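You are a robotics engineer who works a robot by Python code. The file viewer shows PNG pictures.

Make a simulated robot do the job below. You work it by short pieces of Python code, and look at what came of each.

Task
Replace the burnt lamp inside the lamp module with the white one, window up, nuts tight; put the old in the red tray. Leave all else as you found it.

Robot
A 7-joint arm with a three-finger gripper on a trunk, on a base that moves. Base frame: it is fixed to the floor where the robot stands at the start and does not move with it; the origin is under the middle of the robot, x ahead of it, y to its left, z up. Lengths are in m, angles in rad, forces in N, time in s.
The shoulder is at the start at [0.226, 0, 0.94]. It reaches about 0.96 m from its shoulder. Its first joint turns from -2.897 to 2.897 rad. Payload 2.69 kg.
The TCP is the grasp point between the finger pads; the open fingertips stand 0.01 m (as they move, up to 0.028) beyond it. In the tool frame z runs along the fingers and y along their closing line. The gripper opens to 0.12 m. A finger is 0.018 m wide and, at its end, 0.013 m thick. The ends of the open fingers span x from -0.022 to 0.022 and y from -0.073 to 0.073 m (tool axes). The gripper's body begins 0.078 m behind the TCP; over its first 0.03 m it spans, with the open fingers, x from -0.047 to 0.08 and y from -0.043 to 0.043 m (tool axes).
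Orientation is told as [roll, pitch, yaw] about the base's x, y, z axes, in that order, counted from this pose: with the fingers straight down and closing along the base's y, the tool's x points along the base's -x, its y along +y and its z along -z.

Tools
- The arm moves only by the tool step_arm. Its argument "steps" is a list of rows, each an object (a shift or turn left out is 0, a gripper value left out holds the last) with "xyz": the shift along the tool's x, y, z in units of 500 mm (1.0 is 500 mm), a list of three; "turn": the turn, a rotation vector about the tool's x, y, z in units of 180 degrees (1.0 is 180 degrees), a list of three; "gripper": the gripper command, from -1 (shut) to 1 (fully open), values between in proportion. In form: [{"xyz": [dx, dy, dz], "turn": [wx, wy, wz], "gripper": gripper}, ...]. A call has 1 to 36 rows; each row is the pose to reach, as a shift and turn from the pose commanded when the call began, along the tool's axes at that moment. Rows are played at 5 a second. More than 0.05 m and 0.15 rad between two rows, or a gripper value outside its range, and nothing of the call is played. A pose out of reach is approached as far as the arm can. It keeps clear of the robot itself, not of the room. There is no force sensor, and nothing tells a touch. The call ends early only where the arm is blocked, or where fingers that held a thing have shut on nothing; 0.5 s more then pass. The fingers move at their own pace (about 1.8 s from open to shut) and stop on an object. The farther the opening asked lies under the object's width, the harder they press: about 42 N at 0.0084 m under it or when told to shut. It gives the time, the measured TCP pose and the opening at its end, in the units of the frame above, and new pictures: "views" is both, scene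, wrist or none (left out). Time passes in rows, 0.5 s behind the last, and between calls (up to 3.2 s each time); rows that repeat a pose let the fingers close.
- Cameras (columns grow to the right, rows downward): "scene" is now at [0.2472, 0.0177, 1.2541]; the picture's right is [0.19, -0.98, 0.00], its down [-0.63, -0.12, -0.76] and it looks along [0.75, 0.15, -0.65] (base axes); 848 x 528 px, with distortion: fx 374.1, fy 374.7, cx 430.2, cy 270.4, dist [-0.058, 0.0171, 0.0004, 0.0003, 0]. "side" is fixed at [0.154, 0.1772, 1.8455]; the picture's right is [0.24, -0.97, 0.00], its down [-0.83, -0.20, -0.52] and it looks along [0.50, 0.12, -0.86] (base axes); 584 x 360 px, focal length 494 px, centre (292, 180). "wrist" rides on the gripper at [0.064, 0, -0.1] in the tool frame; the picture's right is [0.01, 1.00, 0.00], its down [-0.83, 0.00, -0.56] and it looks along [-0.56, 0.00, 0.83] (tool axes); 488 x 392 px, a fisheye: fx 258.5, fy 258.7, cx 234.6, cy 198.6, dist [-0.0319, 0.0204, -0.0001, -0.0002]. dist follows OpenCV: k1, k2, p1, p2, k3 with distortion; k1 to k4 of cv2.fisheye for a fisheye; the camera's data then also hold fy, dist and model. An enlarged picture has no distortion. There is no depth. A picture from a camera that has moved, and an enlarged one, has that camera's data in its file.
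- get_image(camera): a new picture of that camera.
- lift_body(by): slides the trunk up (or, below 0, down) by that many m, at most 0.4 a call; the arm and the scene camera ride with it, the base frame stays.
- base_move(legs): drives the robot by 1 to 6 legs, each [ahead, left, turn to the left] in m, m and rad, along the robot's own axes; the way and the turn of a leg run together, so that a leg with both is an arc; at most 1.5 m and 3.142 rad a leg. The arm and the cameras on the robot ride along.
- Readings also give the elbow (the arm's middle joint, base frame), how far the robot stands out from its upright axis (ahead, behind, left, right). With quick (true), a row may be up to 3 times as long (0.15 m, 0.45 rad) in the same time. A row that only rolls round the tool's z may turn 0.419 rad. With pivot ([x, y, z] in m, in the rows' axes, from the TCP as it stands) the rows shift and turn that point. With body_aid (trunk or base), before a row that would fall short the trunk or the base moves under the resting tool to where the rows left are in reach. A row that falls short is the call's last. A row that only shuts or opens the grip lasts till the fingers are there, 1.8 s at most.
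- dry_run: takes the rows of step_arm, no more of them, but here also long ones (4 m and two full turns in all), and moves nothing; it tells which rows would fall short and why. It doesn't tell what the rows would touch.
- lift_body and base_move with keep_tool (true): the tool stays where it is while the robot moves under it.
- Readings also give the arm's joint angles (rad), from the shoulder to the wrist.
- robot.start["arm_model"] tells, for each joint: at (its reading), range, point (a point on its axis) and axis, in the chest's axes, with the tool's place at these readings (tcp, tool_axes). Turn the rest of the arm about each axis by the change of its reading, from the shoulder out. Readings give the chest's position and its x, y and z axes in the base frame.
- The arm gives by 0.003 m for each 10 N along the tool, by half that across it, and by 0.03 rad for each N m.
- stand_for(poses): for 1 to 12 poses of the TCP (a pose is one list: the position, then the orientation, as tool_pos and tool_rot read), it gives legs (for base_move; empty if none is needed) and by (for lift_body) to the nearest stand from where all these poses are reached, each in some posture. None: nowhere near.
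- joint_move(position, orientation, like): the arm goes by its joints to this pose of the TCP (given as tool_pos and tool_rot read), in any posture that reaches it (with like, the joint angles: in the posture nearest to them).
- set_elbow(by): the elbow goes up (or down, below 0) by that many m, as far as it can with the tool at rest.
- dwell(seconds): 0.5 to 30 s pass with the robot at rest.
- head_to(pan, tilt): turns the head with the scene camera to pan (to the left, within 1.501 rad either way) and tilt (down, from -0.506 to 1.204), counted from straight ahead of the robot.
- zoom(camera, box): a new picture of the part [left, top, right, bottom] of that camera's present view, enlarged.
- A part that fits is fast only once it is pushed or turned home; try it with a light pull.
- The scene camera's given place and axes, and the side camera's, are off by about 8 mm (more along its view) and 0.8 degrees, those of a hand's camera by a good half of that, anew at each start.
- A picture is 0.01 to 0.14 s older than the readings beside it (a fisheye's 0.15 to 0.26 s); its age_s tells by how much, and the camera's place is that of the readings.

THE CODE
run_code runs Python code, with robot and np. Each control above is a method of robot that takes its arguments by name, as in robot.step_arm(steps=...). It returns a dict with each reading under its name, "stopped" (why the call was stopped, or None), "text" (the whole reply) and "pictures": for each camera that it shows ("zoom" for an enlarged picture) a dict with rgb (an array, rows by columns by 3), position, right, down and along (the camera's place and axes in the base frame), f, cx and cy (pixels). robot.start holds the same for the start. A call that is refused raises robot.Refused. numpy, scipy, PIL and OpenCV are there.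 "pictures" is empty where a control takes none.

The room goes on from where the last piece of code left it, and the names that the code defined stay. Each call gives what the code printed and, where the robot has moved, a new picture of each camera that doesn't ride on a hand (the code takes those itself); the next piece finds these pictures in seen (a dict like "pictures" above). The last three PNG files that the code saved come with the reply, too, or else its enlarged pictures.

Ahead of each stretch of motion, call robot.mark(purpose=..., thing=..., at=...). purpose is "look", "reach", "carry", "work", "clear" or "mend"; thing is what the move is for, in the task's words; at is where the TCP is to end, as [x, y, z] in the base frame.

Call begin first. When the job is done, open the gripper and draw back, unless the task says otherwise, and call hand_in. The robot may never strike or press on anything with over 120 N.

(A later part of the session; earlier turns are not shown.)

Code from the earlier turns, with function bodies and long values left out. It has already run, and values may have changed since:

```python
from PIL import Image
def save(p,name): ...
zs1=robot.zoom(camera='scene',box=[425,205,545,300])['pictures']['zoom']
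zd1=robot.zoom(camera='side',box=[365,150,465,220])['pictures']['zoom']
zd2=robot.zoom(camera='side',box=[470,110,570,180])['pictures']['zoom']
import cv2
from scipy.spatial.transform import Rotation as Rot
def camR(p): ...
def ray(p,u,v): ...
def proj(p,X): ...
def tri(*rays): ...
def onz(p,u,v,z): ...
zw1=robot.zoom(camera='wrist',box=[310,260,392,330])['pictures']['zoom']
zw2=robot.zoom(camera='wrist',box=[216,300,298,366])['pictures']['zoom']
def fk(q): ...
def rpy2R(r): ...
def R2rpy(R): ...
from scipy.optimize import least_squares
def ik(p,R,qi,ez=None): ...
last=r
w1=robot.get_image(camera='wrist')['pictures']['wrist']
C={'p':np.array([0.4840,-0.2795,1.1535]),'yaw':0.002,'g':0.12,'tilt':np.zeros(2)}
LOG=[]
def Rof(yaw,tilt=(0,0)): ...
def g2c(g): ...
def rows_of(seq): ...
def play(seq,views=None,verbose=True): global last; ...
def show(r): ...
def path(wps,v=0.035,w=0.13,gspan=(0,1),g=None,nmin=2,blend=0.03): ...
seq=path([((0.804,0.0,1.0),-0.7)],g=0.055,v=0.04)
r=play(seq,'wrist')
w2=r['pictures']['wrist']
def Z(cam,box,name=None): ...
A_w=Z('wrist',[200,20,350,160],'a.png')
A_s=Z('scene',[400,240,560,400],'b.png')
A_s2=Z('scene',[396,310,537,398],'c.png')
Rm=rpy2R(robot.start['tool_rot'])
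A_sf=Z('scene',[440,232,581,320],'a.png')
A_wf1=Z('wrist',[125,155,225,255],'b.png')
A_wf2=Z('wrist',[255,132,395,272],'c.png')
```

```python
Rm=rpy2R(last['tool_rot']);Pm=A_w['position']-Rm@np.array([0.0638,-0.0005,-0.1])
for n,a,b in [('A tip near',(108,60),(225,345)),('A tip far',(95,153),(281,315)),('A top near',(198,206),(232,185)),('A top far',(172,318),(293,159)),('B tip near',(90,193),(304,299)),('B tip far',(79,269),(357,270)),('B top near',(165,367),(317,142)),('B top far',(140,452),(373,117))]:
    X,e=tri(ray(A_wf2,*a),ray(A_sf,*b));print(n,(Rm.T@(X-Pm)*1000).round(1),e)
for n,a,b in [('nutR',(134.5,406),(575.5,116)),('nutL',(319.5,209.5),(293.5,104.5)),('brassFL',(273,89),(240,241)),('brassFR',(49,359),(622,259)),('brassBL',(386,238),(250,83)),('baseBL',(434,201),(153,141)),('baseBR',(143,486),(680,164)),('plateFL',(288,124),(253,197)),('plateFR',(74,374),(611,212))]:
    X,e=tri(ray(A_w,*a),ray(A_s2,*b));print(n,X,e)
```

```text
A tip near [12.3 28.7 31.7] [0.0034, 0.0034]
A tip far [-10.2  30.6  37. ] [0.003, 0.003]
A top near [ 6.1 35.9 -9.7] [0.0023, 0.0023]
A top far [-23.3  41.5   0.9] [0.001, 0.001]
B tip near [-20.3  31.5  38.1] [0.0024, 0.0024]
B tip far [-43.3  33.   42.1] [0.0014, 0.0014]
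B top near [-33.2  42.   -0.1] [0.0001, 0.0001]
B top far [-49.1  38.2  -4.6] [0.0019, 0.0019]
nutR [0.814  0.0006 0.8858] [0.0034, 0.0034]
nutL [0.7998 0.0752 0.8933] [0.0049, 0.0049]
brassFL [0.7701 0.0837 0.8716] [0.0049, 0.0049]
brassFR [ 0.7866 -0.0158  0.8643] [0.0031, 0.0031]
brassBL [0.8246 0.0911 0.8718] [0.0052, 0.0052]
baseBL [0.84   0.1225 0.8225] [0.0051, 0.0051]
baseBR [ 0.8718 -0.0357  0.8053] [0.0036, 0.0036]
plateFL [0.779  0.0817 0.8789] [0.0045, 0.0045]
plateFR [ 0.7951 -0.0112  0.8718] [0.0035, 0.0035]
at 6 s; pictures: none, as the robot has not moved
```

```python
PAR={}  # name -> [value, prior mean, sigma]
def par(n,v,s): 
    if n not in PAR: PAR[n]=[float(v),float(v),float(s)]
for c,st,sr in (('scene',0.007,0.012),('side',0.007,0.012),('wrist',0.004,0.007)):
    for k in range(3): par(f'{c}_t{k}',0,st*(1.4 if k==2 else 1));par(f'{c}_r{k}',0,sr)
OBS=[]
def stkey(p,cam): return cam+str(np.round(p['position'],4).tolist())
def obs(p,cam,fn,uv,s=1.5,name=''):
    k=stkey(p,cam)
    if cam!='side':
        for i in range(3): par(f'{k}t{i}',0,0.0008);par(f'{k}r{i}',0,0.001)
    OBS.append(({a:b for a,b in p.items() if a!='rgb'},cam,fn,np.array(uv,float),s,name,k))
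def corr(p,cam=None,V=None,k=None):
    cam=cam or p['cam']
    V=V or {a:b[0] for a,b in PAR.items()}
    k=k or stkey(p,cam)
    R=camR(p);t=np.array(p['position'])+R@np.array([V[f'{cam}_t{i}'] for i in range(3)])
    R=R@cv2.Rodrigues(np.array([V[f'{cam}_r{i}'] for i in range(3)]))[0]
    if f'{k}t0' in V:
        t=t+np.array([V[f'{k}t{i}'] for i in range(3)]);R=cv2.Rodrigues(np.array([V[f'{k}r{i}'] for i in range(3)]))[0]@R
    q=dict(p);q['position']=t;q['right'],q['down'],q['along']=R.T
    return q
def pin(q,X):
    c=(X-q['position'])@camR(q);return np.array([q['f']*c[0]/c[2]+q['cx'],q['f']*c[1]/c[2]+q['cy']])
def solve(verbose=True):
    names=list(PAR);m=np.array([PAR[n][1] for n in names]);sg=np.array([PAR[n][2] for n in names])
    def f(x):
        V=dict(zip(names,m+x*sg));r=[];cache={}
        for p,cam,fn,uv,s,_,k in OBS:
            if k not in cache:
                q=corr(p,cam,V,k);cache[k]=(q['position'],camR(q))
            t,R=cache[k];c=(fn(V)-t)@R
            r+=[(p['f']*c[0]/c[2]+p['cx']-uv[0])/s,(p['f']*c[1]/c[2]+p['cy']-uv[1])/s]
        return np.r_[r,x]
    x0=(np.array([PAR[n][0] for n in names])-m)/sg
    s=least_squares(f,x0,method='lm')
    cov=np.linalg.inv(s.jac.T@s.jac);sd=np.sqrt(np.diag(cov))*sg
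    for n,v in zip(names,m+s.x*sg):PAR[n][0]=v
    res=s.fun[:2*len(OBS)].reshape(-1,2)
    print('rms',np.sqrt((res**2).mean()))
    for o,e in zip(OBS,res):
        if np.abs(e).max()>2.2:print('  big',o[1],o[5],(e*o[4]).round(1))
    if verbose:print('; '.join(f'{n}={PAR[n][0]*1000:.1f}±{d*1000:.1f}' for n,d in zip(names,sd) if '[' not in n))
# module frame: a ahead (away from robot), b to the left
for n,v,s in [('mx',0.8,.05),('my',0.036,.05),('myaw',0.12,.1),('zt',0.8,.05),('zb',0.812,.05),('zs',0.84,.05),('zbr',0.865,.05),('zp',0.875,.05),('zn',0.89,.05),('sp',0.037,.02),('ba',0.048,.02),('bb',0.078,.02),('ka',0.027,.02),('kb',0.05,.02),('pa',0.018,.02),('pb',0.047,.02),('lx',0.98,.05),('ly',-0.2,.05),('lz',0.845,.05)]:par(n,v,s)
def M(V,a,b,z):
    c,s=np.cos(V['myaw']),np.sin(V['myaw']);return np.array([V['mx']+c*a-s*b,V['my']+s*a+c*b,z])
def mp(sa,na,sb,nb,nz): return lambda V:M(V,sa*V[na],sb*V[nb],V[nz])
PT={'nutL':mp(0,'sp',1,'sp','zn'),'nutR':mp(0,'sp',-1,'sp','zn'),'lamp':lambda V:np.array([V['lx'],V['ly'],V['lz']])}
for nm,(a,b,z) in {'base':('ba','bb','zb'),'foot':('ba','bb','zt'),'brass':('ka','kb','zbr'),'silv':('ka','kb','zs'),'silvb':('ka','kb','zb'),'plate':('pa','pb','zp'),'plateb':('pa','pb','zbr')}.items():
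    for cn,(sa,sb) in {'FL':(-1,1),'FR':(-1,-1),'BL':(1,1),'BR':(1,-1)}.items(): PT[nm+cn]=mp(sa,a,sb,b,z)
def add(p,cam,d,s=1.5):
    for n,uv in d.items(): obs(p,cam,PT[n],uv,s,n)
add(zs1,'scene',{'nutL':(289.5,114),'nutR':(523,120.5),'baseFL':(148,393),'baseBL':(160,212),'brassFL':(245,224),'silvbFL':(241,349),'silvFL':(243,288),'plateFL':(257,187),'platebFL':(256,206)})
add(zd1,'side',{'nutL':(232.5,101),'nutR':(401.5,117.5),'baseFL':(106,272),'baseBL':(111,92),'baseFR':(457,305),'baseBR':(448,124),'brassFL':(193,179),'brassFR':(420,200),'brassBL':(194,75),'silvbFL':(176,236),'silvbFR':(395,257)})
add(zd2,'side',{'lamp':(291.5,166.5)},1);add(zw2,'wrist',{'lamp':(260.5,277)},1);add(A_s,'scene',{'lamp':(819.5,173.5)},1)
add(zw1,'wrist',{'nutL':(355,350),'nutR':(214,360),'baseFR':(93,183),'footFR':(90,170),'baseBR':(81,279),'brassFR':(177,290),'brassFL':(369,279)})
add(A_w,'wrist',{'nutR':(134.5,406),'nutL':(319.5,209.5),'brassFL':(273,89),'brassFR':(49,359),'brassBL':(386,238),'brassBR':(163,460),'baseBL':(434,201),'baseBR':(143,486),'plateFL':(288,124),'plateFR':(74,374)},1.2)
add(A_s2,'scene',{'nutR':(575.5,116),'nutL':(293.5,104.5),'brassFL':(240,241),'brassFR':(622,259),'brassBL':(250,83),'baseBL':(153,141),'baseBR':(680,164),'plateFL':(253,197),'plateFR':(611,212),'platebFL':(253,214),'platebFR':(609,230),'silvFL':(239,301),'silvFR':(612,319),'silvbFL':(239,359),'silvbFR':(603,377),'baseFL':(125,427),'baseFR':(718,454),'footFL':(126,445),'footFR':(714,473)})
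for n,v,s in [('fy',0.028,.01),('fz',0.025,.02),('fty',0.03,.01),('ftz',-0.015,.02),('fx1',0.022,.0005),('fx0',0.004,.001),('fxt',0.009,.001)]:par(n,v,s)
CAMT=np.array([0.0638,-0.0005,-0.1]);CAMR=rpy2R(last['tool_rot']).T@camR(A_w)
def toolpose(pw,V):
    k=stkey(pw,'wrist');R=camR(pw);t=np.array(pw['position'])
    if f'{k}t0' in V:
        t=t+np.array([V[f'{k}t{i}'] for i in range(3)]);R=cv2.Rodrigues(np.array([V[f'{k}r{i}'] for i in range(3)]))[0]@R
    Rt=R@CAMR.T;return t-Rt@CAMT,Rt
def fp(pw,sx,nx,sy,ny,nz):
    pw={a:b for a,b in pw.items() if a!='rgb'}
    def fn(V):
        t,R=toolpose(pw,V);return t+R@np.array([sx*V[nx],sy*V[ny],V[nz]])
    return fn
for n,sx,nx,top,a,b in [('A tip near',1,'fx1',0,(108,60),(225,345)),('A tip far',1,'fx0',0,(95,153),(281,315)),('A top near',1,'fx1',1,(198,206),(232,185)),('A top far',1,'fx0',1,(172,318),(293,159)),('B tip near',-1,'fx0',0,(90,193),(304,299)),('B tip far',-1,'fx1',0,(79,269),(357,270)),('B top near',-1,'fx0',1,(165,367),(317,142)),('B top far',-1,'fx1',1,(140,452),(373,117))]:
    fn=fp(A_w,sx,nx,1,'fty' if top else 'fy','ftz' if top else 'fz');obs(A_wf2,'wrist',fn,a,3,n);obs(A_sf,'scene',fn,b,3,n)
for n,sx,top,a in [('T tip near',1,0,(285,48)),('T tip far',-1,0,(302,185)),('T top near',1,1,(163,308)),('T top far',-1,1,(198,462))]:
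    obs(A_wf1,'wrist',fp(A_w,sx,'fxt',-1,'fty' if top else 'fy','ftz' if top else 'fz'),a,5,n)
solve()
```

```text
rms 0.6136071742068705
  big side silvbFR [-3.9  0.8]
scene_t0=-5.0±1.8; scene_r0=-1.7±3.3; scene_t1=-2.7±3.3; scene_r1=-9.3±2.9; scene_t2=-8.4±3.0; scene_r2=-0.8±2.2; side_t0=1.4±3.9; side_r0=-0.1±4.2; side_t1=3.6±4.8; side_r1=-7.5±3.6; side_t2=-7.3±5.1; side_r2=-10.8±3.2; wrist_t0=-0.4±0.3; wrist_r0=-3.8±2.0; wrist_t1=-4.3±2.1; wrist_r1=3.0±2.0; wrist_t2=0.5±3.2; wrist_r2=-1.9±2.2; mx=803.4±1.1; my=43.7±0.9; myaw=143.3±2.7; zt=806.6±4.1; zb=816.1±4.1; zs=843.3±4.0; zbr=869.6±4.0; zp=877.1±4.0; zn=893.0±3.9; sp=37.2±0.2; ba=49.9±0.2; bb=80.0±0.3; ka=27.7±0.2; kb=50.2±0.2; pa=18.9±0.3; pb=46.9±0.2; lx=985.1±2.1; ly=-193.8±1.1; lz=843.4±4.2; fy=28.1±0.4; fz=22.6±3.9; fty=30.1±0.4; ftz=-24.3±3.8; fx1=22.1±0.3; fx0=4.3±0.2; fxt=9.0±0.3
at 6 s; pictures: none, as the robot has not moved
```

```python
PAR['fz']=[0.026,0.0265,0.0015]
for n in PAR:
    if '[' in n: PAR[n][2]=0.0003 if n[-2]=='t' else 0.0005
solve()
def VV(): return {a:b[0] for a,b in PAR.items()}
V=VV()
def campose(p=None):
    p=p or robot.get_image(camera='wrist')['pictures']['wrist']
    return toolpose(p,{})
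print(campose(w1)[0],R2rpy(campose(w1)[1]),campose(w2)[0],R2rpy(campose(w2)[1]))
OFF=campose(w2)[0]-C['p'];print('OFF',OFF)
nR=PT['nutR'](V);print(nR)
tgt=np.array([nR[0],nR[1],V['zp']+0.004+V['fz']+0.001])-OFF
robot.mark(purpose='reach',thing='right nut',at=tgt.tolist())
seq=path([((tgt[0],tgt[1],tgt[2]+0.04),-0.72),(tgt,-0.72)],g=0.044,v=0.025)
r=play(seq,'wrist')
def where():
    t,R=campose();er=Rot.from_matrix(R@Rof(C['yaw'],C['tilt']).T).as_rotvec()
    print('cam-tool',t,'minus cmd mm',((t-C['p'])*1000).round(2),'rot mrad',(er*1000).round(1));return t,R
where()
B_w=Z('wrist',[150,40,400,290],'a.png')
B_s=Z('scene',[410,285,551,373],'b.png')
B_w2=Z('wrist',[170,110,310,250],'c.png')
```

```text
rms 0.6304146835945722
  big side silvbFR [-4.   0.8]
scene_t0=-5.0±1.4; scene_r0=-2.8±3.1; scene_t1=-0.8±2.0; scene_r1=-9.8±2.4; scene_t2=-5.4±2.0; scene_r2=-1.3±1.7; side_t0=1.8±3.8; side_r0=-1.1±4.1; side_t1=4.4±4.7; side_r1=-8.0±3.6; side_t2=-3.9±4.4; side_r2=-11.5±2.8; wrist_t0=-0.5±0.2; wrist_r0=-3.7±1.4; wrist_t1=-6.1±0.8; wrist_r1=4.4±1.5; wrist_t2=3.7±1.7; wrist_r2=-3.0±1.8; mx=803.3±0.7; my=44.1±0.6; myaw=144.5±2.0; zt=803.2±1.9; zb=812.7±1.9; zs=840.0±1.8; zbr=866.3±1.8; zp=873.7±1.8; zn=889.6±1.8; sp=37.2±0.2; ba=49.8±0.2; bb=79.9±0.2; ka=27.7±0.2; kb=50.1±0.2; pa=18.9±0.3; pb=46.8±0.2; lx=985.1±1.8; ly=-193.1±0.8; lz=839.9±2.2; fy=28.0±0.4; fz=25.9±1.4; fty=30.0±0.4; ftz=-20.9±1.5; fx1=22.1±0.3; fx0=4.2±0.2; fxt=8.9±0.3
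[ 0.4839 -0.2802  1.1537] [ 0.0018 -0.0004 -0.0005] [0.8028 0.0005 0.9997] [-0.     0.    -0.701]
OFF [-0.0012  0.0005 -0.0003]
[0.8087 0.0073 0.8896]
t 8.2 cmd [0.8099 0.0067 0.905 ] -0.72 err mm [ 0.2  0.3 -1.2] rot [ 0.003  0.    -0.002] gap 0.0434 q [-1.05  1.7   1.32  2.06  1.34  1.73  2.83] chest z 1.0193
cam-tool [0.8095 0.0069 0.9045] minus cmd mm [-0.35  0.16 -0.44] rot mrad [ 0.8 -1.  -1.6]
at 8 s; pictures: scene, side, a.png, b.png, c.png
```

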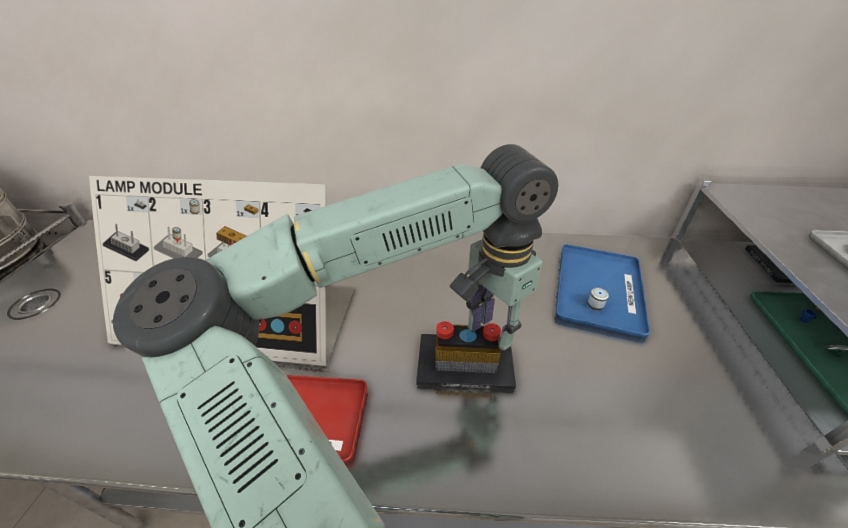

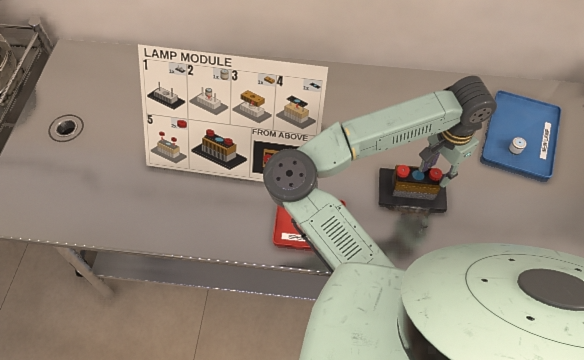

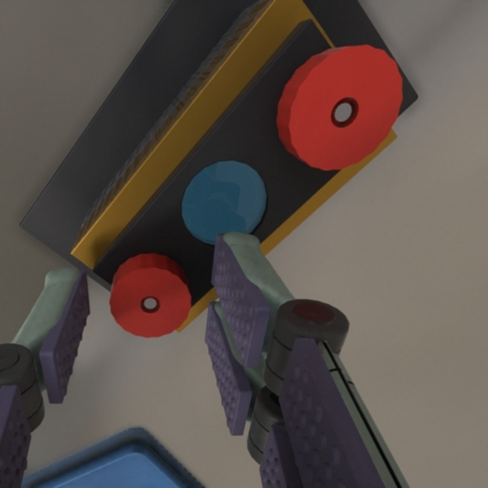

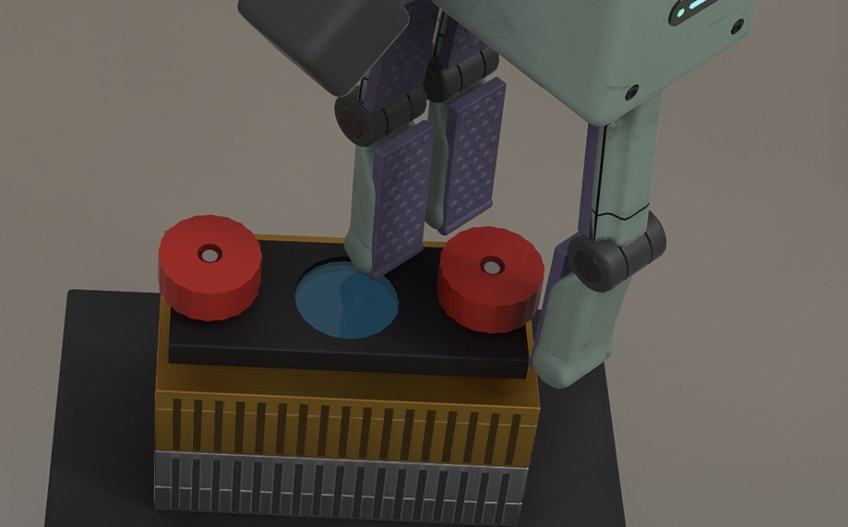

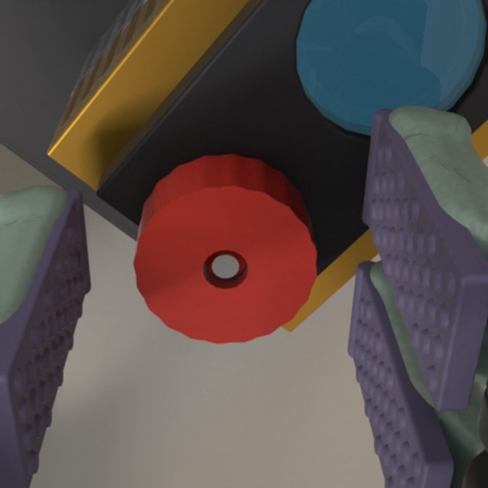

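```python
print(B_s['position'],A_s['position'],B_w['position'],B_w2['position'])
add(B_w,'wrist',{'nutL':(344.5,112),'brassFR':(71,254),'baseFR':(20,225),'baseBL':(419,96),'brassBL':(397,136),'plateFL':(312,19)},1.0)
add(B_w2,'wrist',{'nutR':(225.5,269),'brassFR':(47,153),'plateFR':(99,192),'brassBR':(291,333)},1.5)
add(B_s,'scene',{'nutL':(209.5,253),'nutR':(492.5,265),'brassFL':(156,391),'brassFR':(540,409),'baseBL':(68,290),'plateFL':(169,346),'plateFR':(529,362)},1.5)
par('fy2',0.0225,.005);par('fz2',0.027,.003)
for n,sx,nx,a,b in [('A tip near',1,'fx1',(375,112),(373,277)),('A tip far',1,'fx0',(364,221),(424,248)),('B tip near',-1,'fx0',(359,266),(445,234)),('B tip far',-1,'fx1',(349,352),(493,206))]:
    fn=fp(B_w,sx,nx,1,'fy2','fz2');obs(B_w2,'wrist',fn,a,3,n);obs(B_s,'scene',fn,b,3,n)
for n,sx,a in [('T tip near',1,(81,193)),('T tip far',-1,(90,288))]: obs(B_w2,'wrist',fp(B_w,sx,'fxt',-1,'fy2','fz2'),a,3,n)
solve();V=VV();print(PT['nutR'](V),PT['nutL'](V),toolpose(B_w,V)[0])
t,R=toolpose(B_w,V);print('nut in tool',R.T@(PT['nutR'](V)-t))
q=corr(B_w2);print(np.linalg.norm(onz(q,134,262,V['zn'])-onz(q,317,262,V['zn'])),np.linalg.norm(onz(q,203,269,V['zn'])-onz(q,247,269,V['zn'])),np.linalg.norm(onz(q,212,267,V['zn'])-onz(q,239,267,V['zn'])))
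```

```text
[0.4168 0.0184 1.3339] [0.4169 0.0184 1.3339] [0.7612 0.0486 1.0045] [0.7612 0.0486 1.0045]
rms 0.621005508814175
  big side silvbFR [-4.   0.9]
scene_t0=-5.2±1.3; scene_r0=-3.6±2.7; scene_t1=-1.1±1.8; scene_r1=-9.2±2.1; scene_t2=-4.1±1.8; scene_r2=-1.1±1.5; side_t0=2.2±3.8; side_r0=-1.3±4.0; side_t1=4.0±4.7; side_r1=-8.0±3.5; side_t2=-2.1±4.3; side_r2=-11.0±2.6; wrist_t0=-0.6±0.2; wrist_r0=-3.7±1.2; wrist_t1=-6.2±0.7; wrist_r1=5.1±1.2; wrist_t2=5.0±1.4; wrist_r2=-2.3±1.5; mx=803.6±0.6; my=44.0±0.5; myaw=143.9±1.7; zt=802.6±1.7; zb=812.2±1.6; zs=839.5±1.6; zbr=865.7±1.5; zp=873.2±1.5; zn=889.0±1.5; sp=37.1±0.1; ba=49.7±0.2; bb=79.9±0.2; ka=27.7±0.1; kb=50.1±0.1; pa=18.7±0.2; pb=46.9±0.2; lx=985.2±1.6; ly=-193.1±0.7; lz=839.2±1.9; fy=27.8±0.3; fz=26.0±1.3; fty=29.7±0.3; ftz=-20.5±1.3; fx1=21.9±0.2; fx0=4.2±0.2; fxt=8.8±0.2; fy2=22.3±0.3; fz2=26.3±1.3
[0.809  0.0072 0.889 ] [0.7983 0.0808 0.889 ] [0.8103 0.0058 0.9037]
nut in tool [0.0019 0.0002 0.0146]
0.02709779988827863 0.006550693819867218 0.004013534037940667
at 8 s; pictures: none, as the robot has not moved
```

```python
Rc=Rof(C['yaw']);p=C['p']+Rc@np.array([0.0017,0.0002,0.0003])
robot.mark(purpose='reach',thing='right nut',at=p.tolist())
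r=play([(p,C['yaw'],0.034),(p,C['yaw'],0.016),(p,C['yaw'],0.016)]);where()
G_w=Z('wrist',[170,110,310,250],'a.png')
robot.mark(purpose='work',thing='right nut',at=p.tolist())
y=C['yaw']
r=play([(p,y+d,0.016) for d in (0.1,0.25,0.4)]);where()
G_w2=Z('wrist',[170,110,310,250],'b.png')
G_s=Z('scene',[396,300,537,388],'c.png')
```

```text
t 9.4 cmd [0.8087 0.008  0.9047] -0.72 err mm [-0.5  0.7 -0.4] rot [ 0.001  0.002 -0.002] gap 0.0257 q [-1.06  1.7   1.32  2.06  1.33  1.73  2.83] chest z 1.0193
cam-tool [0.809  0.0083 0.9049] minus cmd mm [0.24 0.24 0.2 ] rot mrad [-1.2 -0.4  1.2]
t 10.4 cmd [0.8087 0.008  0.9047] -0.32 err mm [-0.4  0.5 -0.4] rot [ 0.     0.001 -0.   ] gap 0.0257 q [-1.07  1.74  1.34  2.06  1.31  1.69  2.44] chest z 1.0193
cam-tool [0.8092 0.0075 0.9044] minus cmd mm [ 0.43 -0.53 -0.26] rot mrad [-0.  -0.3 -3.6]
at 10 s; pictures: scene, side, a.png, b.png, c.png
```

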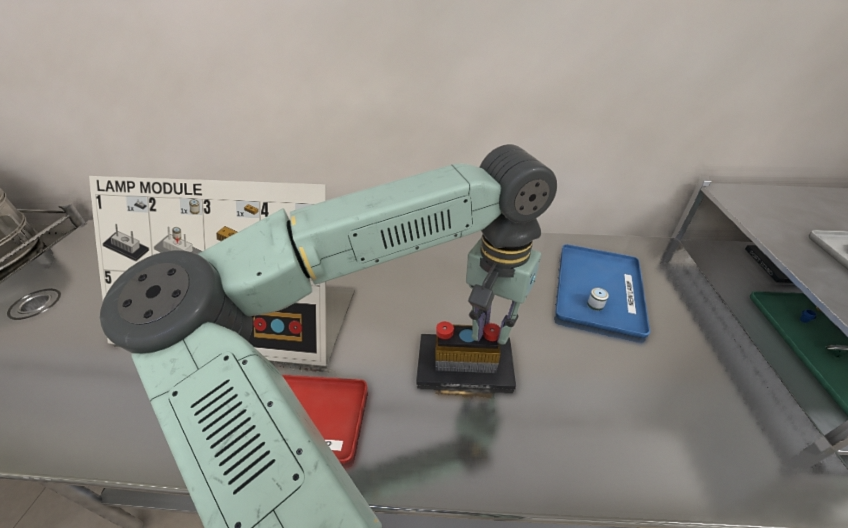

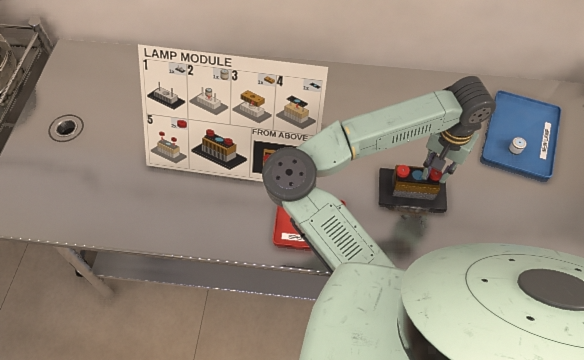

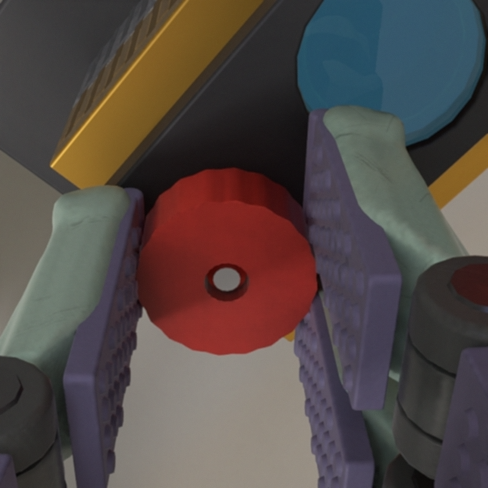

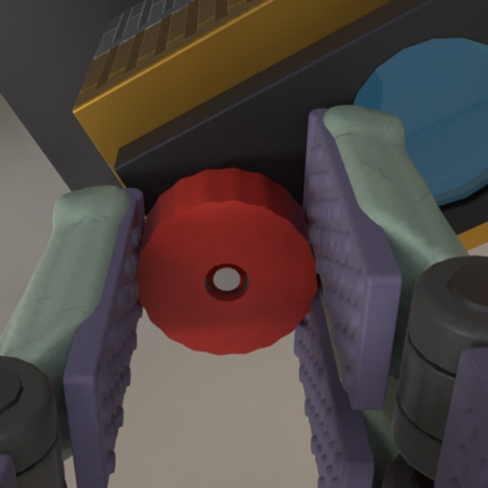

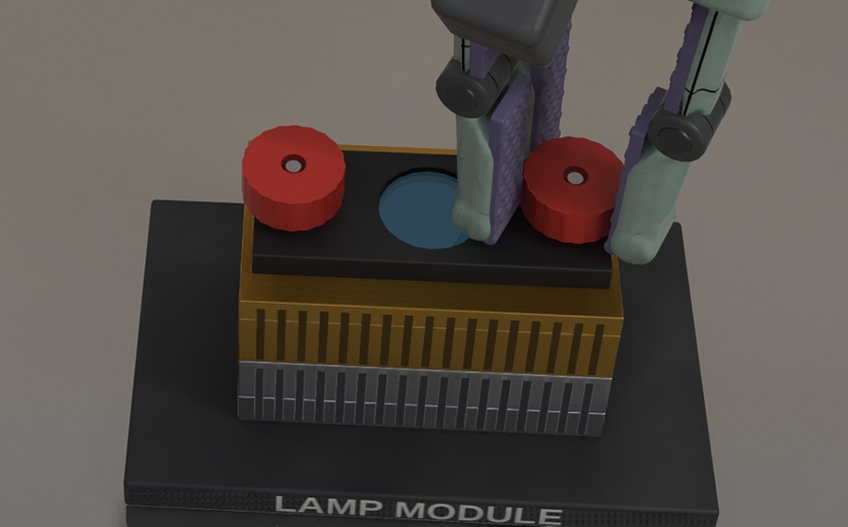

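```python
def spin(dyaw,dz=0,g=None,w=0.40,pend=None):
    n=2
    while True:
        wt=np.array([min(1,(i+1)/2,(n-i)/2) for i in range(n)])
        if wt.sum()*w>=abs(dyaw):break
        n+=1
    s=np.cumsum(wt)/wt.sum()
    d=np.array([0,0,dz]) if pend is None else np.array(pend)-C['p']
    return [(C['p']+d*x,C['yaw']+dyaw*x,C['g'] if g is None else g) for x in s]
NR0=C['p'].copy()
seq=spin(5.32,0.0015);print(robot.dry_run(steps=rows_of(seq))['text'])
r=play(seq);where();print(r['text'])
H_w=Z('wrist',[170,110,310,250],'a.png')
H_s=Z('scene',[396,300,537,388],'b.png')
H_w2=Z('wrist',[150,40,400,290],'c.png')
```

```text
every row is in reach
t 14.2 cmd [0.8087 0.008  0.9062] 5.0 err mm [ 0.2 -0.6 -1. ] rot [-0.001  0.002 -0.001] gap 0.0257 q [-1.11  1.98  1.48  2.06  1.16  1.46 -2.8 ] chest z 1.0197
cam-tool [0.8091 0.0085 0.9059] minus cmd mm [ 0.34  0.44 -0.3 ] rot mrad [-1.  -0.5 -0.9]
time_s: 14.2
tool_pos: [0.8089, 0.0074, 0.9052]
tool_rot: [-0.002, 0.0, -1.284]
finger_gap: 0.0257
joint angles: [-1.112, 1.983, 1.477, 2.061, 1.162, 1.459, -2.801]
elbow: [0.5732, 0.2819, 1.1672]
joints allow a turn about the tool's z of: [5.934, -0.175]
trunk travel left (down, up): [-0.598, 0.016]
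robot x, y, heading: [0.1696, 0.0006, 0.002]
stands out: [0.691, 0.306, 0.354, 0.306]
chest position: [0.2951, 0.0009, 1.0197]
chest axes: [[1.0, 0.002, -0.0003], [-0.002, 1.0, 0.0], [0.0003, 0.0, 1.0]]
head pan, tilt: [0.192, 0.702]
at 14 s; pictures: scene, side, a.png, b.png, c.png
```

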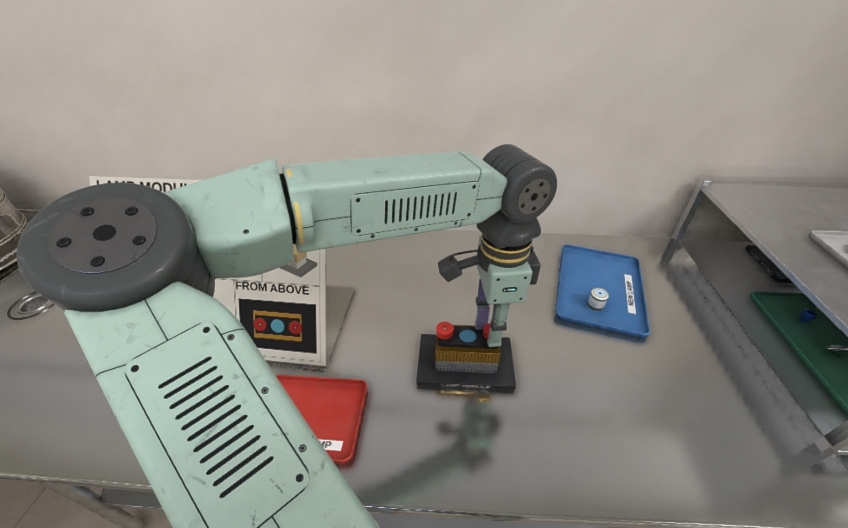

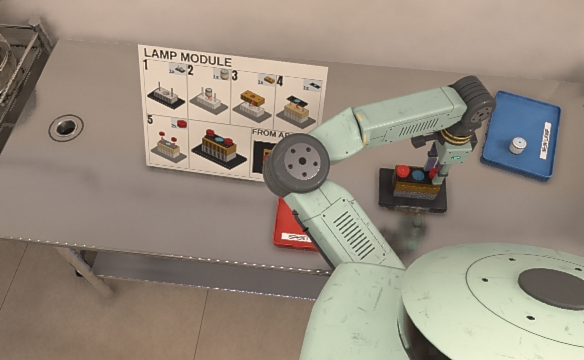

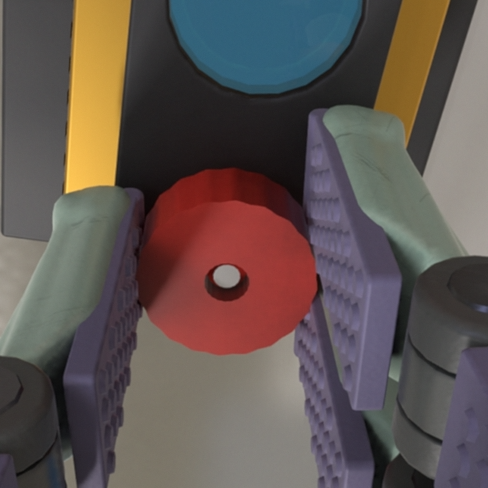

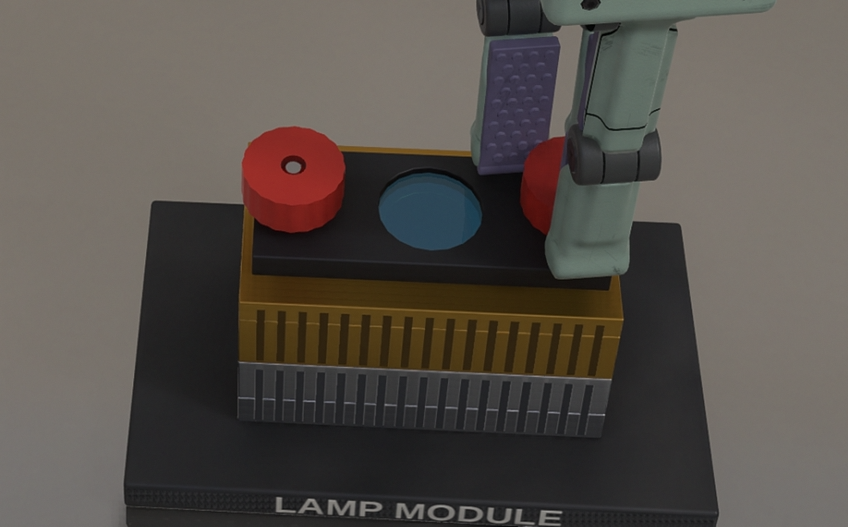

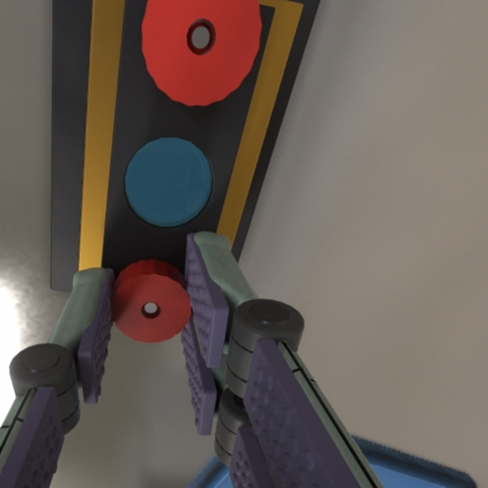

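```python
from scipy import ndimage as ndi
def stud_px(p,c=(226,280),rad=30):
    im=p['rgb'].astype(float);yy,xx=np.mgrid[:im.shape[0],:im.shape[1]]
    m=((xx-c[0])**2+(yy-c[1])**2<rad**2)
    red=im[...,0]-im[...,1]
    g=m&(im[...,1]>0.72*im[...,0])&(im[...,1]>60)
    top=np.median(im[...,0][((xx-c[0])**2+(yy-c[1])**2<40**2)&~m])
    h=ndi.binary_fill_holes(m&((im[...,0]<0.8*top)|(im[...,1]>0.55*im[...,0])))
    f=lambda k:(round(xx[k].mean(),2),round(yy[k].mean(),2),int(k.sum()),int(yy[k].max())) if k.any() else None
    return f(g),f(h)
for p in (G_w,G_w2,H_w):print(stud_px(p))
V=VV();q=corr(H_w);X=onz(q,226,279,V['zn']);print(proj(q,[X,X-[0,0,0.001]]))
def crop(ps,box,name,k=4):
    ims=[cv2.resize(np.ascontiguousarray(p['rgb'][box[1]:box[3],box[0]:box[2]]),None,fx=k,fy=k,interpolation=cv2.INTER_CUBIC) for p in ps]
    Image.fromarray(np.hstack(ims)).save(name)
crop([G_w,G_w2,H_w],[190,245,262,317],'a.png')
```

```text
((np.float64(226.22), np.float64(279.01), 494, 290), (np.float64(225.8), np.float64(281.91), 1361, 300))
((np.float64(226.16), np.float64(278.84), 490, 290), (np.float64(226.2), np.float64(281.99), 1330, 300))
((np.float64(226.17), np.float64(276.03), 499, 287), (np.float64(226.0), np.float64(282.25), 1350, 301))
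[[226.0612 278.9193]
 [226.027  275.5046]]
at 14 s; pictures: a.png
```

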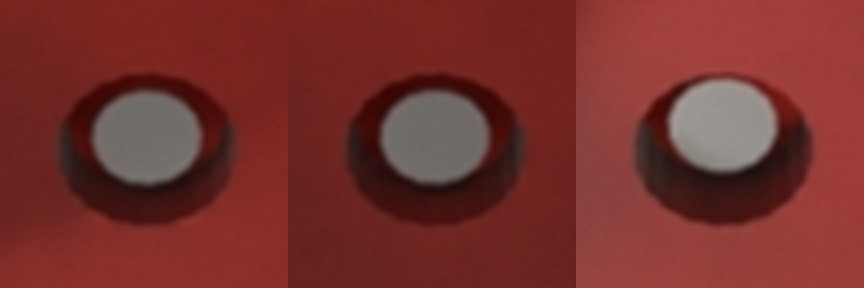

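```python
Y0,Y1=-0.72,5.0
def seq_from(p,y,dyaw,pend,g,w=0.41):
    n=2
    while True:
        wt=np.array([min(1,(i+1)/2,(n-i)/2) for i in range(n)])
        if wt.sum()*w>=abs(dyaw):break
        n+=1
    s=np.cumsum(wt)/wt.sum()
    return [(np.array(p)+(np.array(pend)-p)*x,y+dyaw*x,g) for x in s]
ez=np.array([0,0,1.])
def unscrew_stroke(P0,turns,bias=0.002):
    pa=P0+ez*0.001*turns;dt=(Y1-Y0)/2/np.pi;pb=pa+ez*(0.001*dt+bias)
    seq=[(C['p'],C['yaw'],0.036)]+seq_from(C['p'],C['yaw'],Y0-C['yaw'],pa,0.036)+[(pa,Y0,0.016)]+seq_from(pa,Y0,Y1-Y0,pb,0.016)
    r=play(seq);where();return turns+dt
turnsR=(Y1-Y0)/2/np.pi
turnsR=unscrew_stroke(NR0,turnsR)
I_w=Z('wrist',[170,110,310,250],'a.png');print(turnsR,stud_px(I_w))
I_s=Z('scene',[396,300,537,388],'b.png')
```

```text
t 22.3 cmd [0.8087 0.008  0.9085] 5.0 err mm [ 0.2 -1.1 -0.8] rot [0.007 0.001 0.003] gap 0.0263 q [-1.11  1.95  1.45  2.06  1.18  1.49 -2.82] chest z 1.0196
cam-tool [0.8089 0.0074 0.9068] minus cmd mm [ 0.17 -0.58 -1.69] rot mrad [ 3.9 -1.6  4.6]
1.8207325489712827 ((np.float64(226.07), np.float64(273.68), 440, 284), (np.float64(225.91), np.float64(282.21), 1352, 301))
at 22 s; pictures: scene, side, a.png, b.png
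```

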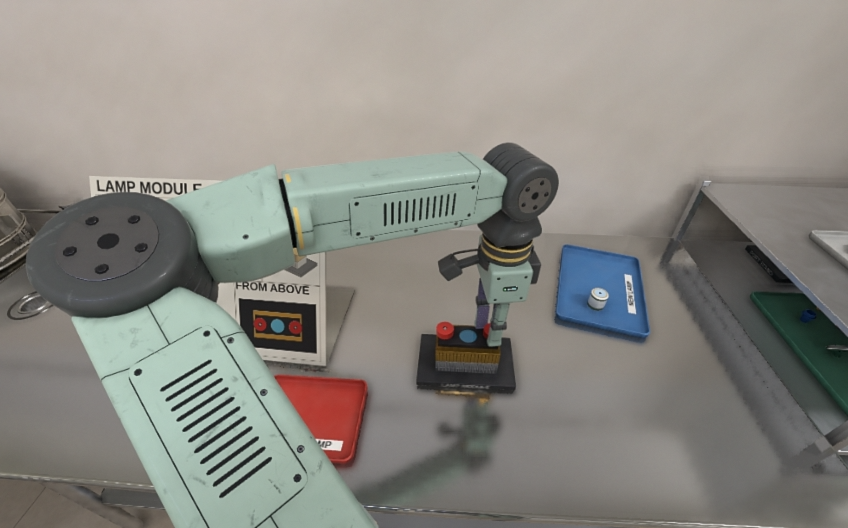

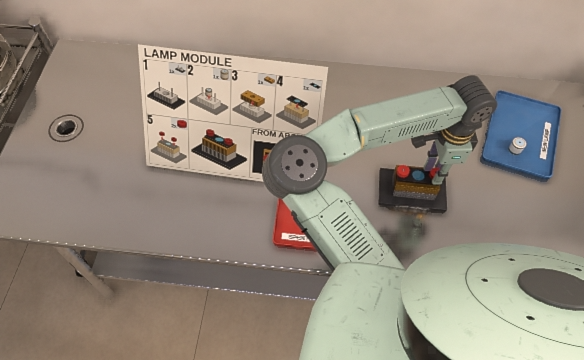

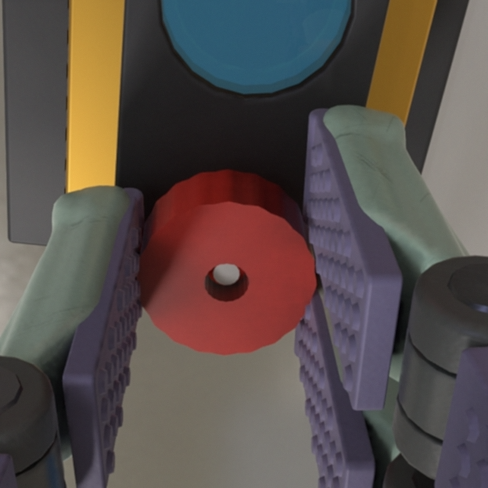

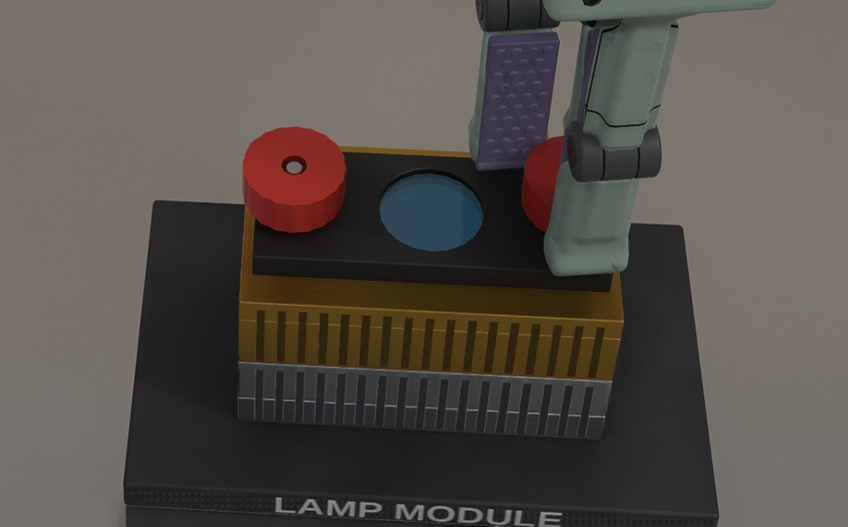

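```python
turnsR=unscrew_stroke(NR0,turnsR)
I_w=Z('wrist',[170,110,310,250],'a.png');print(turnsR,stud_px(I_w))
I_s=Z('scene',[396,300,537,388],'b.png')
```

```text
t 30.5 cmd [0.8087 0.008  0.9094] 5.0 err mm [-0.9  0.3 -2.1] rot [0.004 0.004 0.003] gap 0.0258 q [-1.11  1.94  1.44  2.06  1.19  1.51 -2.83] chest z 1.0209
cam-tool [0.8078 0.0084 0.9076] minus cmd mm [-0.95  0.39 -1.76] rot mrad [1.9 2.5 2.5]
2.7310988234569242 ((np.float64(226.49), np.float64(267.49), 344, 276), (np.float64(226.21), np.float64(277.75), 1357, 297))
at 31 s; pictures: scene, side, a.png, b.png
```

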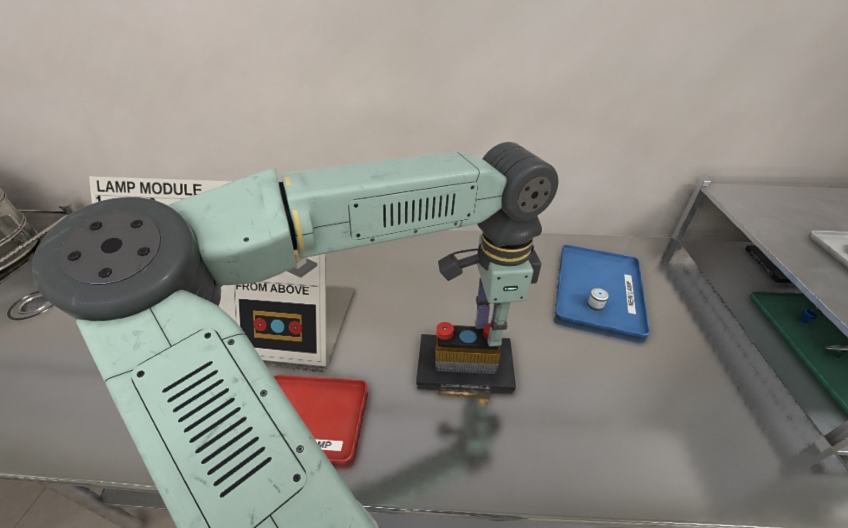

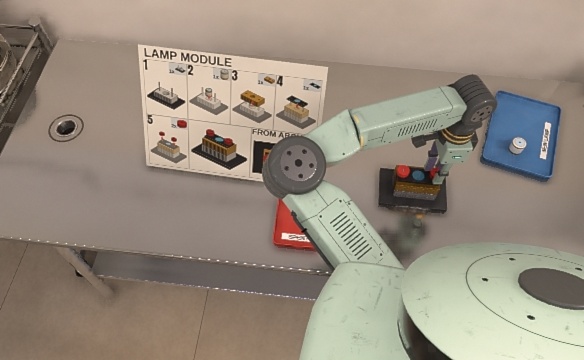

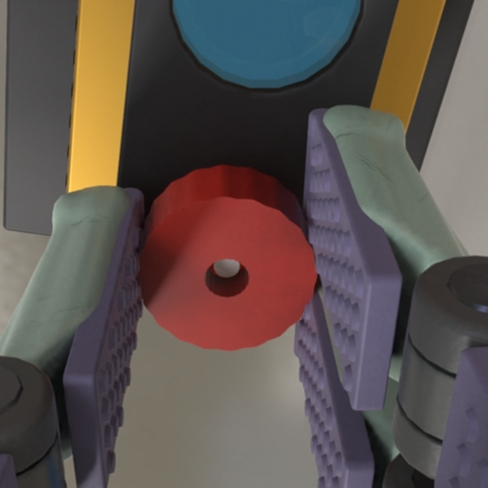

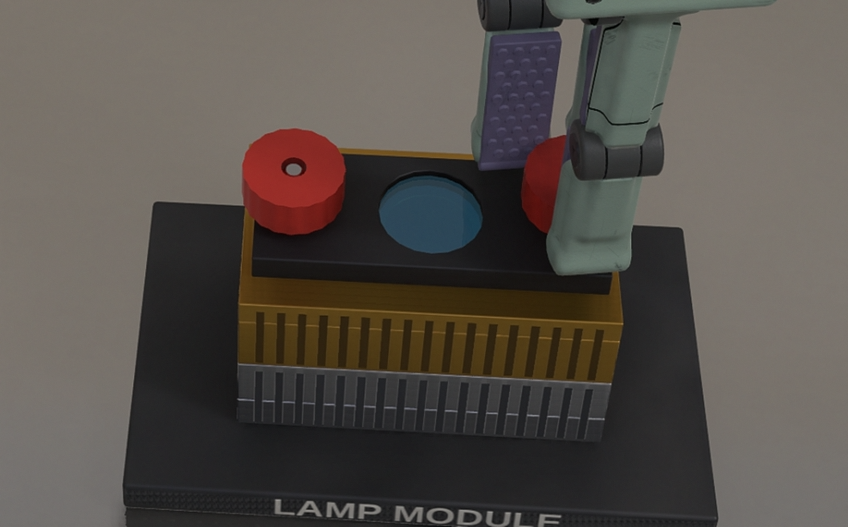

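```python
def zerr():
    t,R=campose();return (t[2]-C['p'][2])
ims=[]
for i in range(2):
    turnsR=unscrew_stroke(NR0,turnsR)
    I_w=Z('wrist',[170,110,310,250],'a.png');ims.append(I_w);print(turnsR,stud_px(I_w))
    if zerr()>-0.0011 or last['stopped']:break
crop(ims,[190,240,262,312],'c.png')
I_s=Z('scene',[396,300,537,388],'b.png')
```

```text
t 38.8 cmd [0.8087 0.008  0.9103] 5.0 err mm [-0.8 -0.8 -1.9] rot [ 0.001 -0.001 -0.003] gap 0.0258 q [-1.1   1.92  1.43  2.06  1.2   1.53 -2.83] chest z 1.0209
cam-tool [0.8096 0.0078 0.909 ] minus cmd mm [ 0.86 -0.26 -1.27] rot mrad [-0.3 -0.8 -4.4]
3.6414650979425653 ((np.float64(228.52), np.float64(262.5), 123, 267), (np.float64(226.4), np.float64(275.59), 1347, 294))
t 47.5 cmd [0.8087 0.008  0.9112] 5.0 err mm [-1.1  0.1 -0.6] rot [-0.002  0.001 -0.003] gap 0.0258 q [-1.11  1.96  1.45  2.06  1.17  1.49 -2.81] chest z 1.0206
cam-tool [0.8081 0.0085 0.9106] minus cmd mm [-0.64  0.48 -0.67] rot mrad [-4.  -0.2 -3.3]
4.5518313724282065 (None, (np.float64(226.05), np.float64(274.32), 1347, 293))
at 48 s; pictures: scene, side, a.png, c.png, b.png
```

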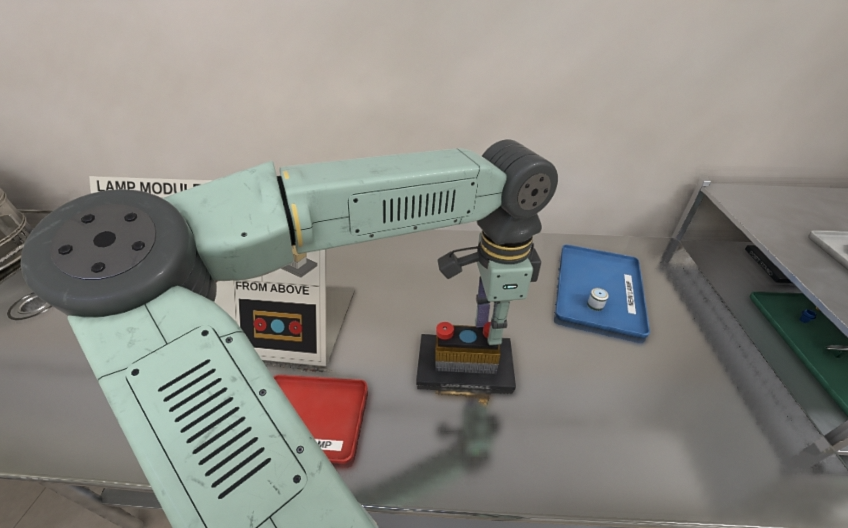

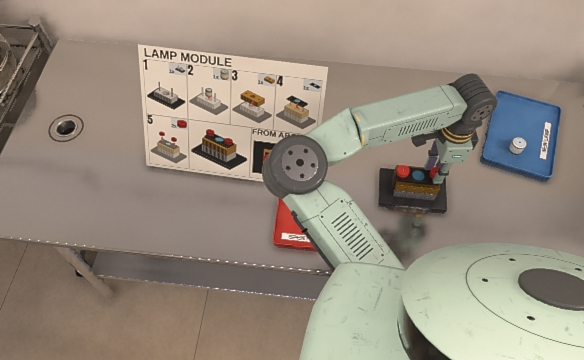

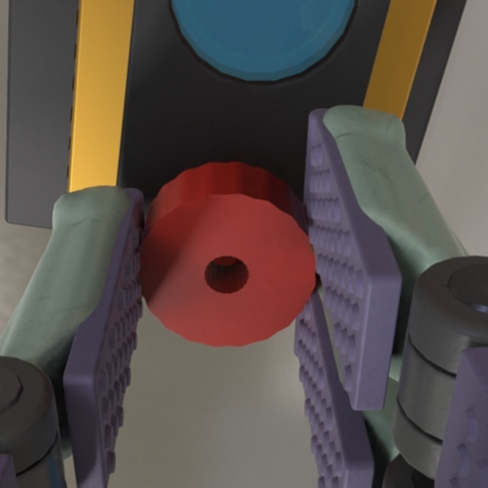

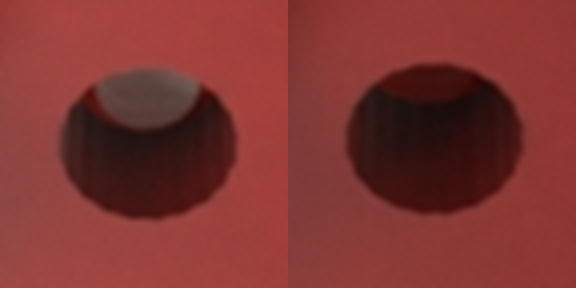

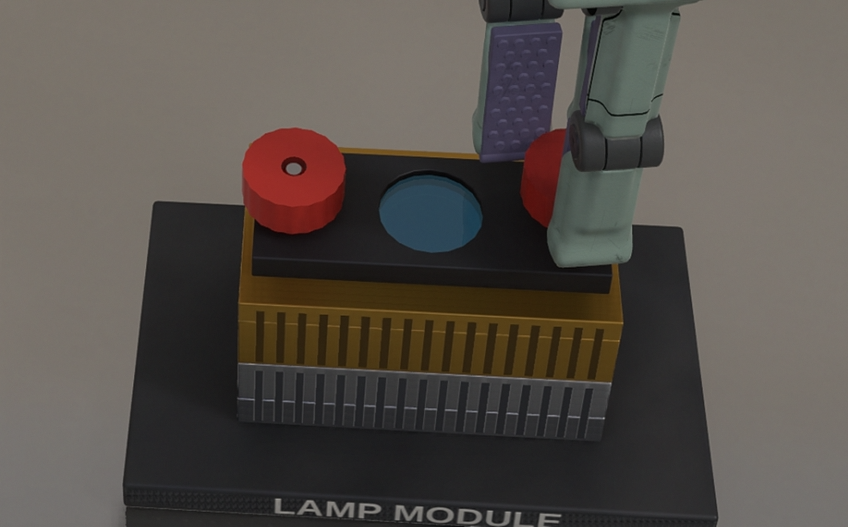

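```python
p=C['p'].copy()
r=play([(p+ez*0.0015,Y1,0.016),(p+ez*0.003,Y1,0.016)]);where()
I_w=Z('wrist',[170,110,310,250],'a.png');print(stud_px(I_w))
I_s=Z('scene',[396,300,537,388],'b.png')
```

```text
t 48.2 cmd [0.8087 0.008  0.9142] 5.0 err mm [-0.4 -0.7  0.1] rot [ 0.002  0.002 -0.006] gap 0.0258 q [-1.11  1.97  1.44  2.05  1.16  1.5  -2.81] chest z 1.0206
cam-tool [0.8092 0.0081 0.9147] minus cmd mm [0.48 0.09 0.52] rot mrad [-0.8  0.6 -3.3]
(None, (np.float64(226.05), np.float64(274.31), 1350, 293))
at 48 s; pictures: scene, side, a.png, b.png
```

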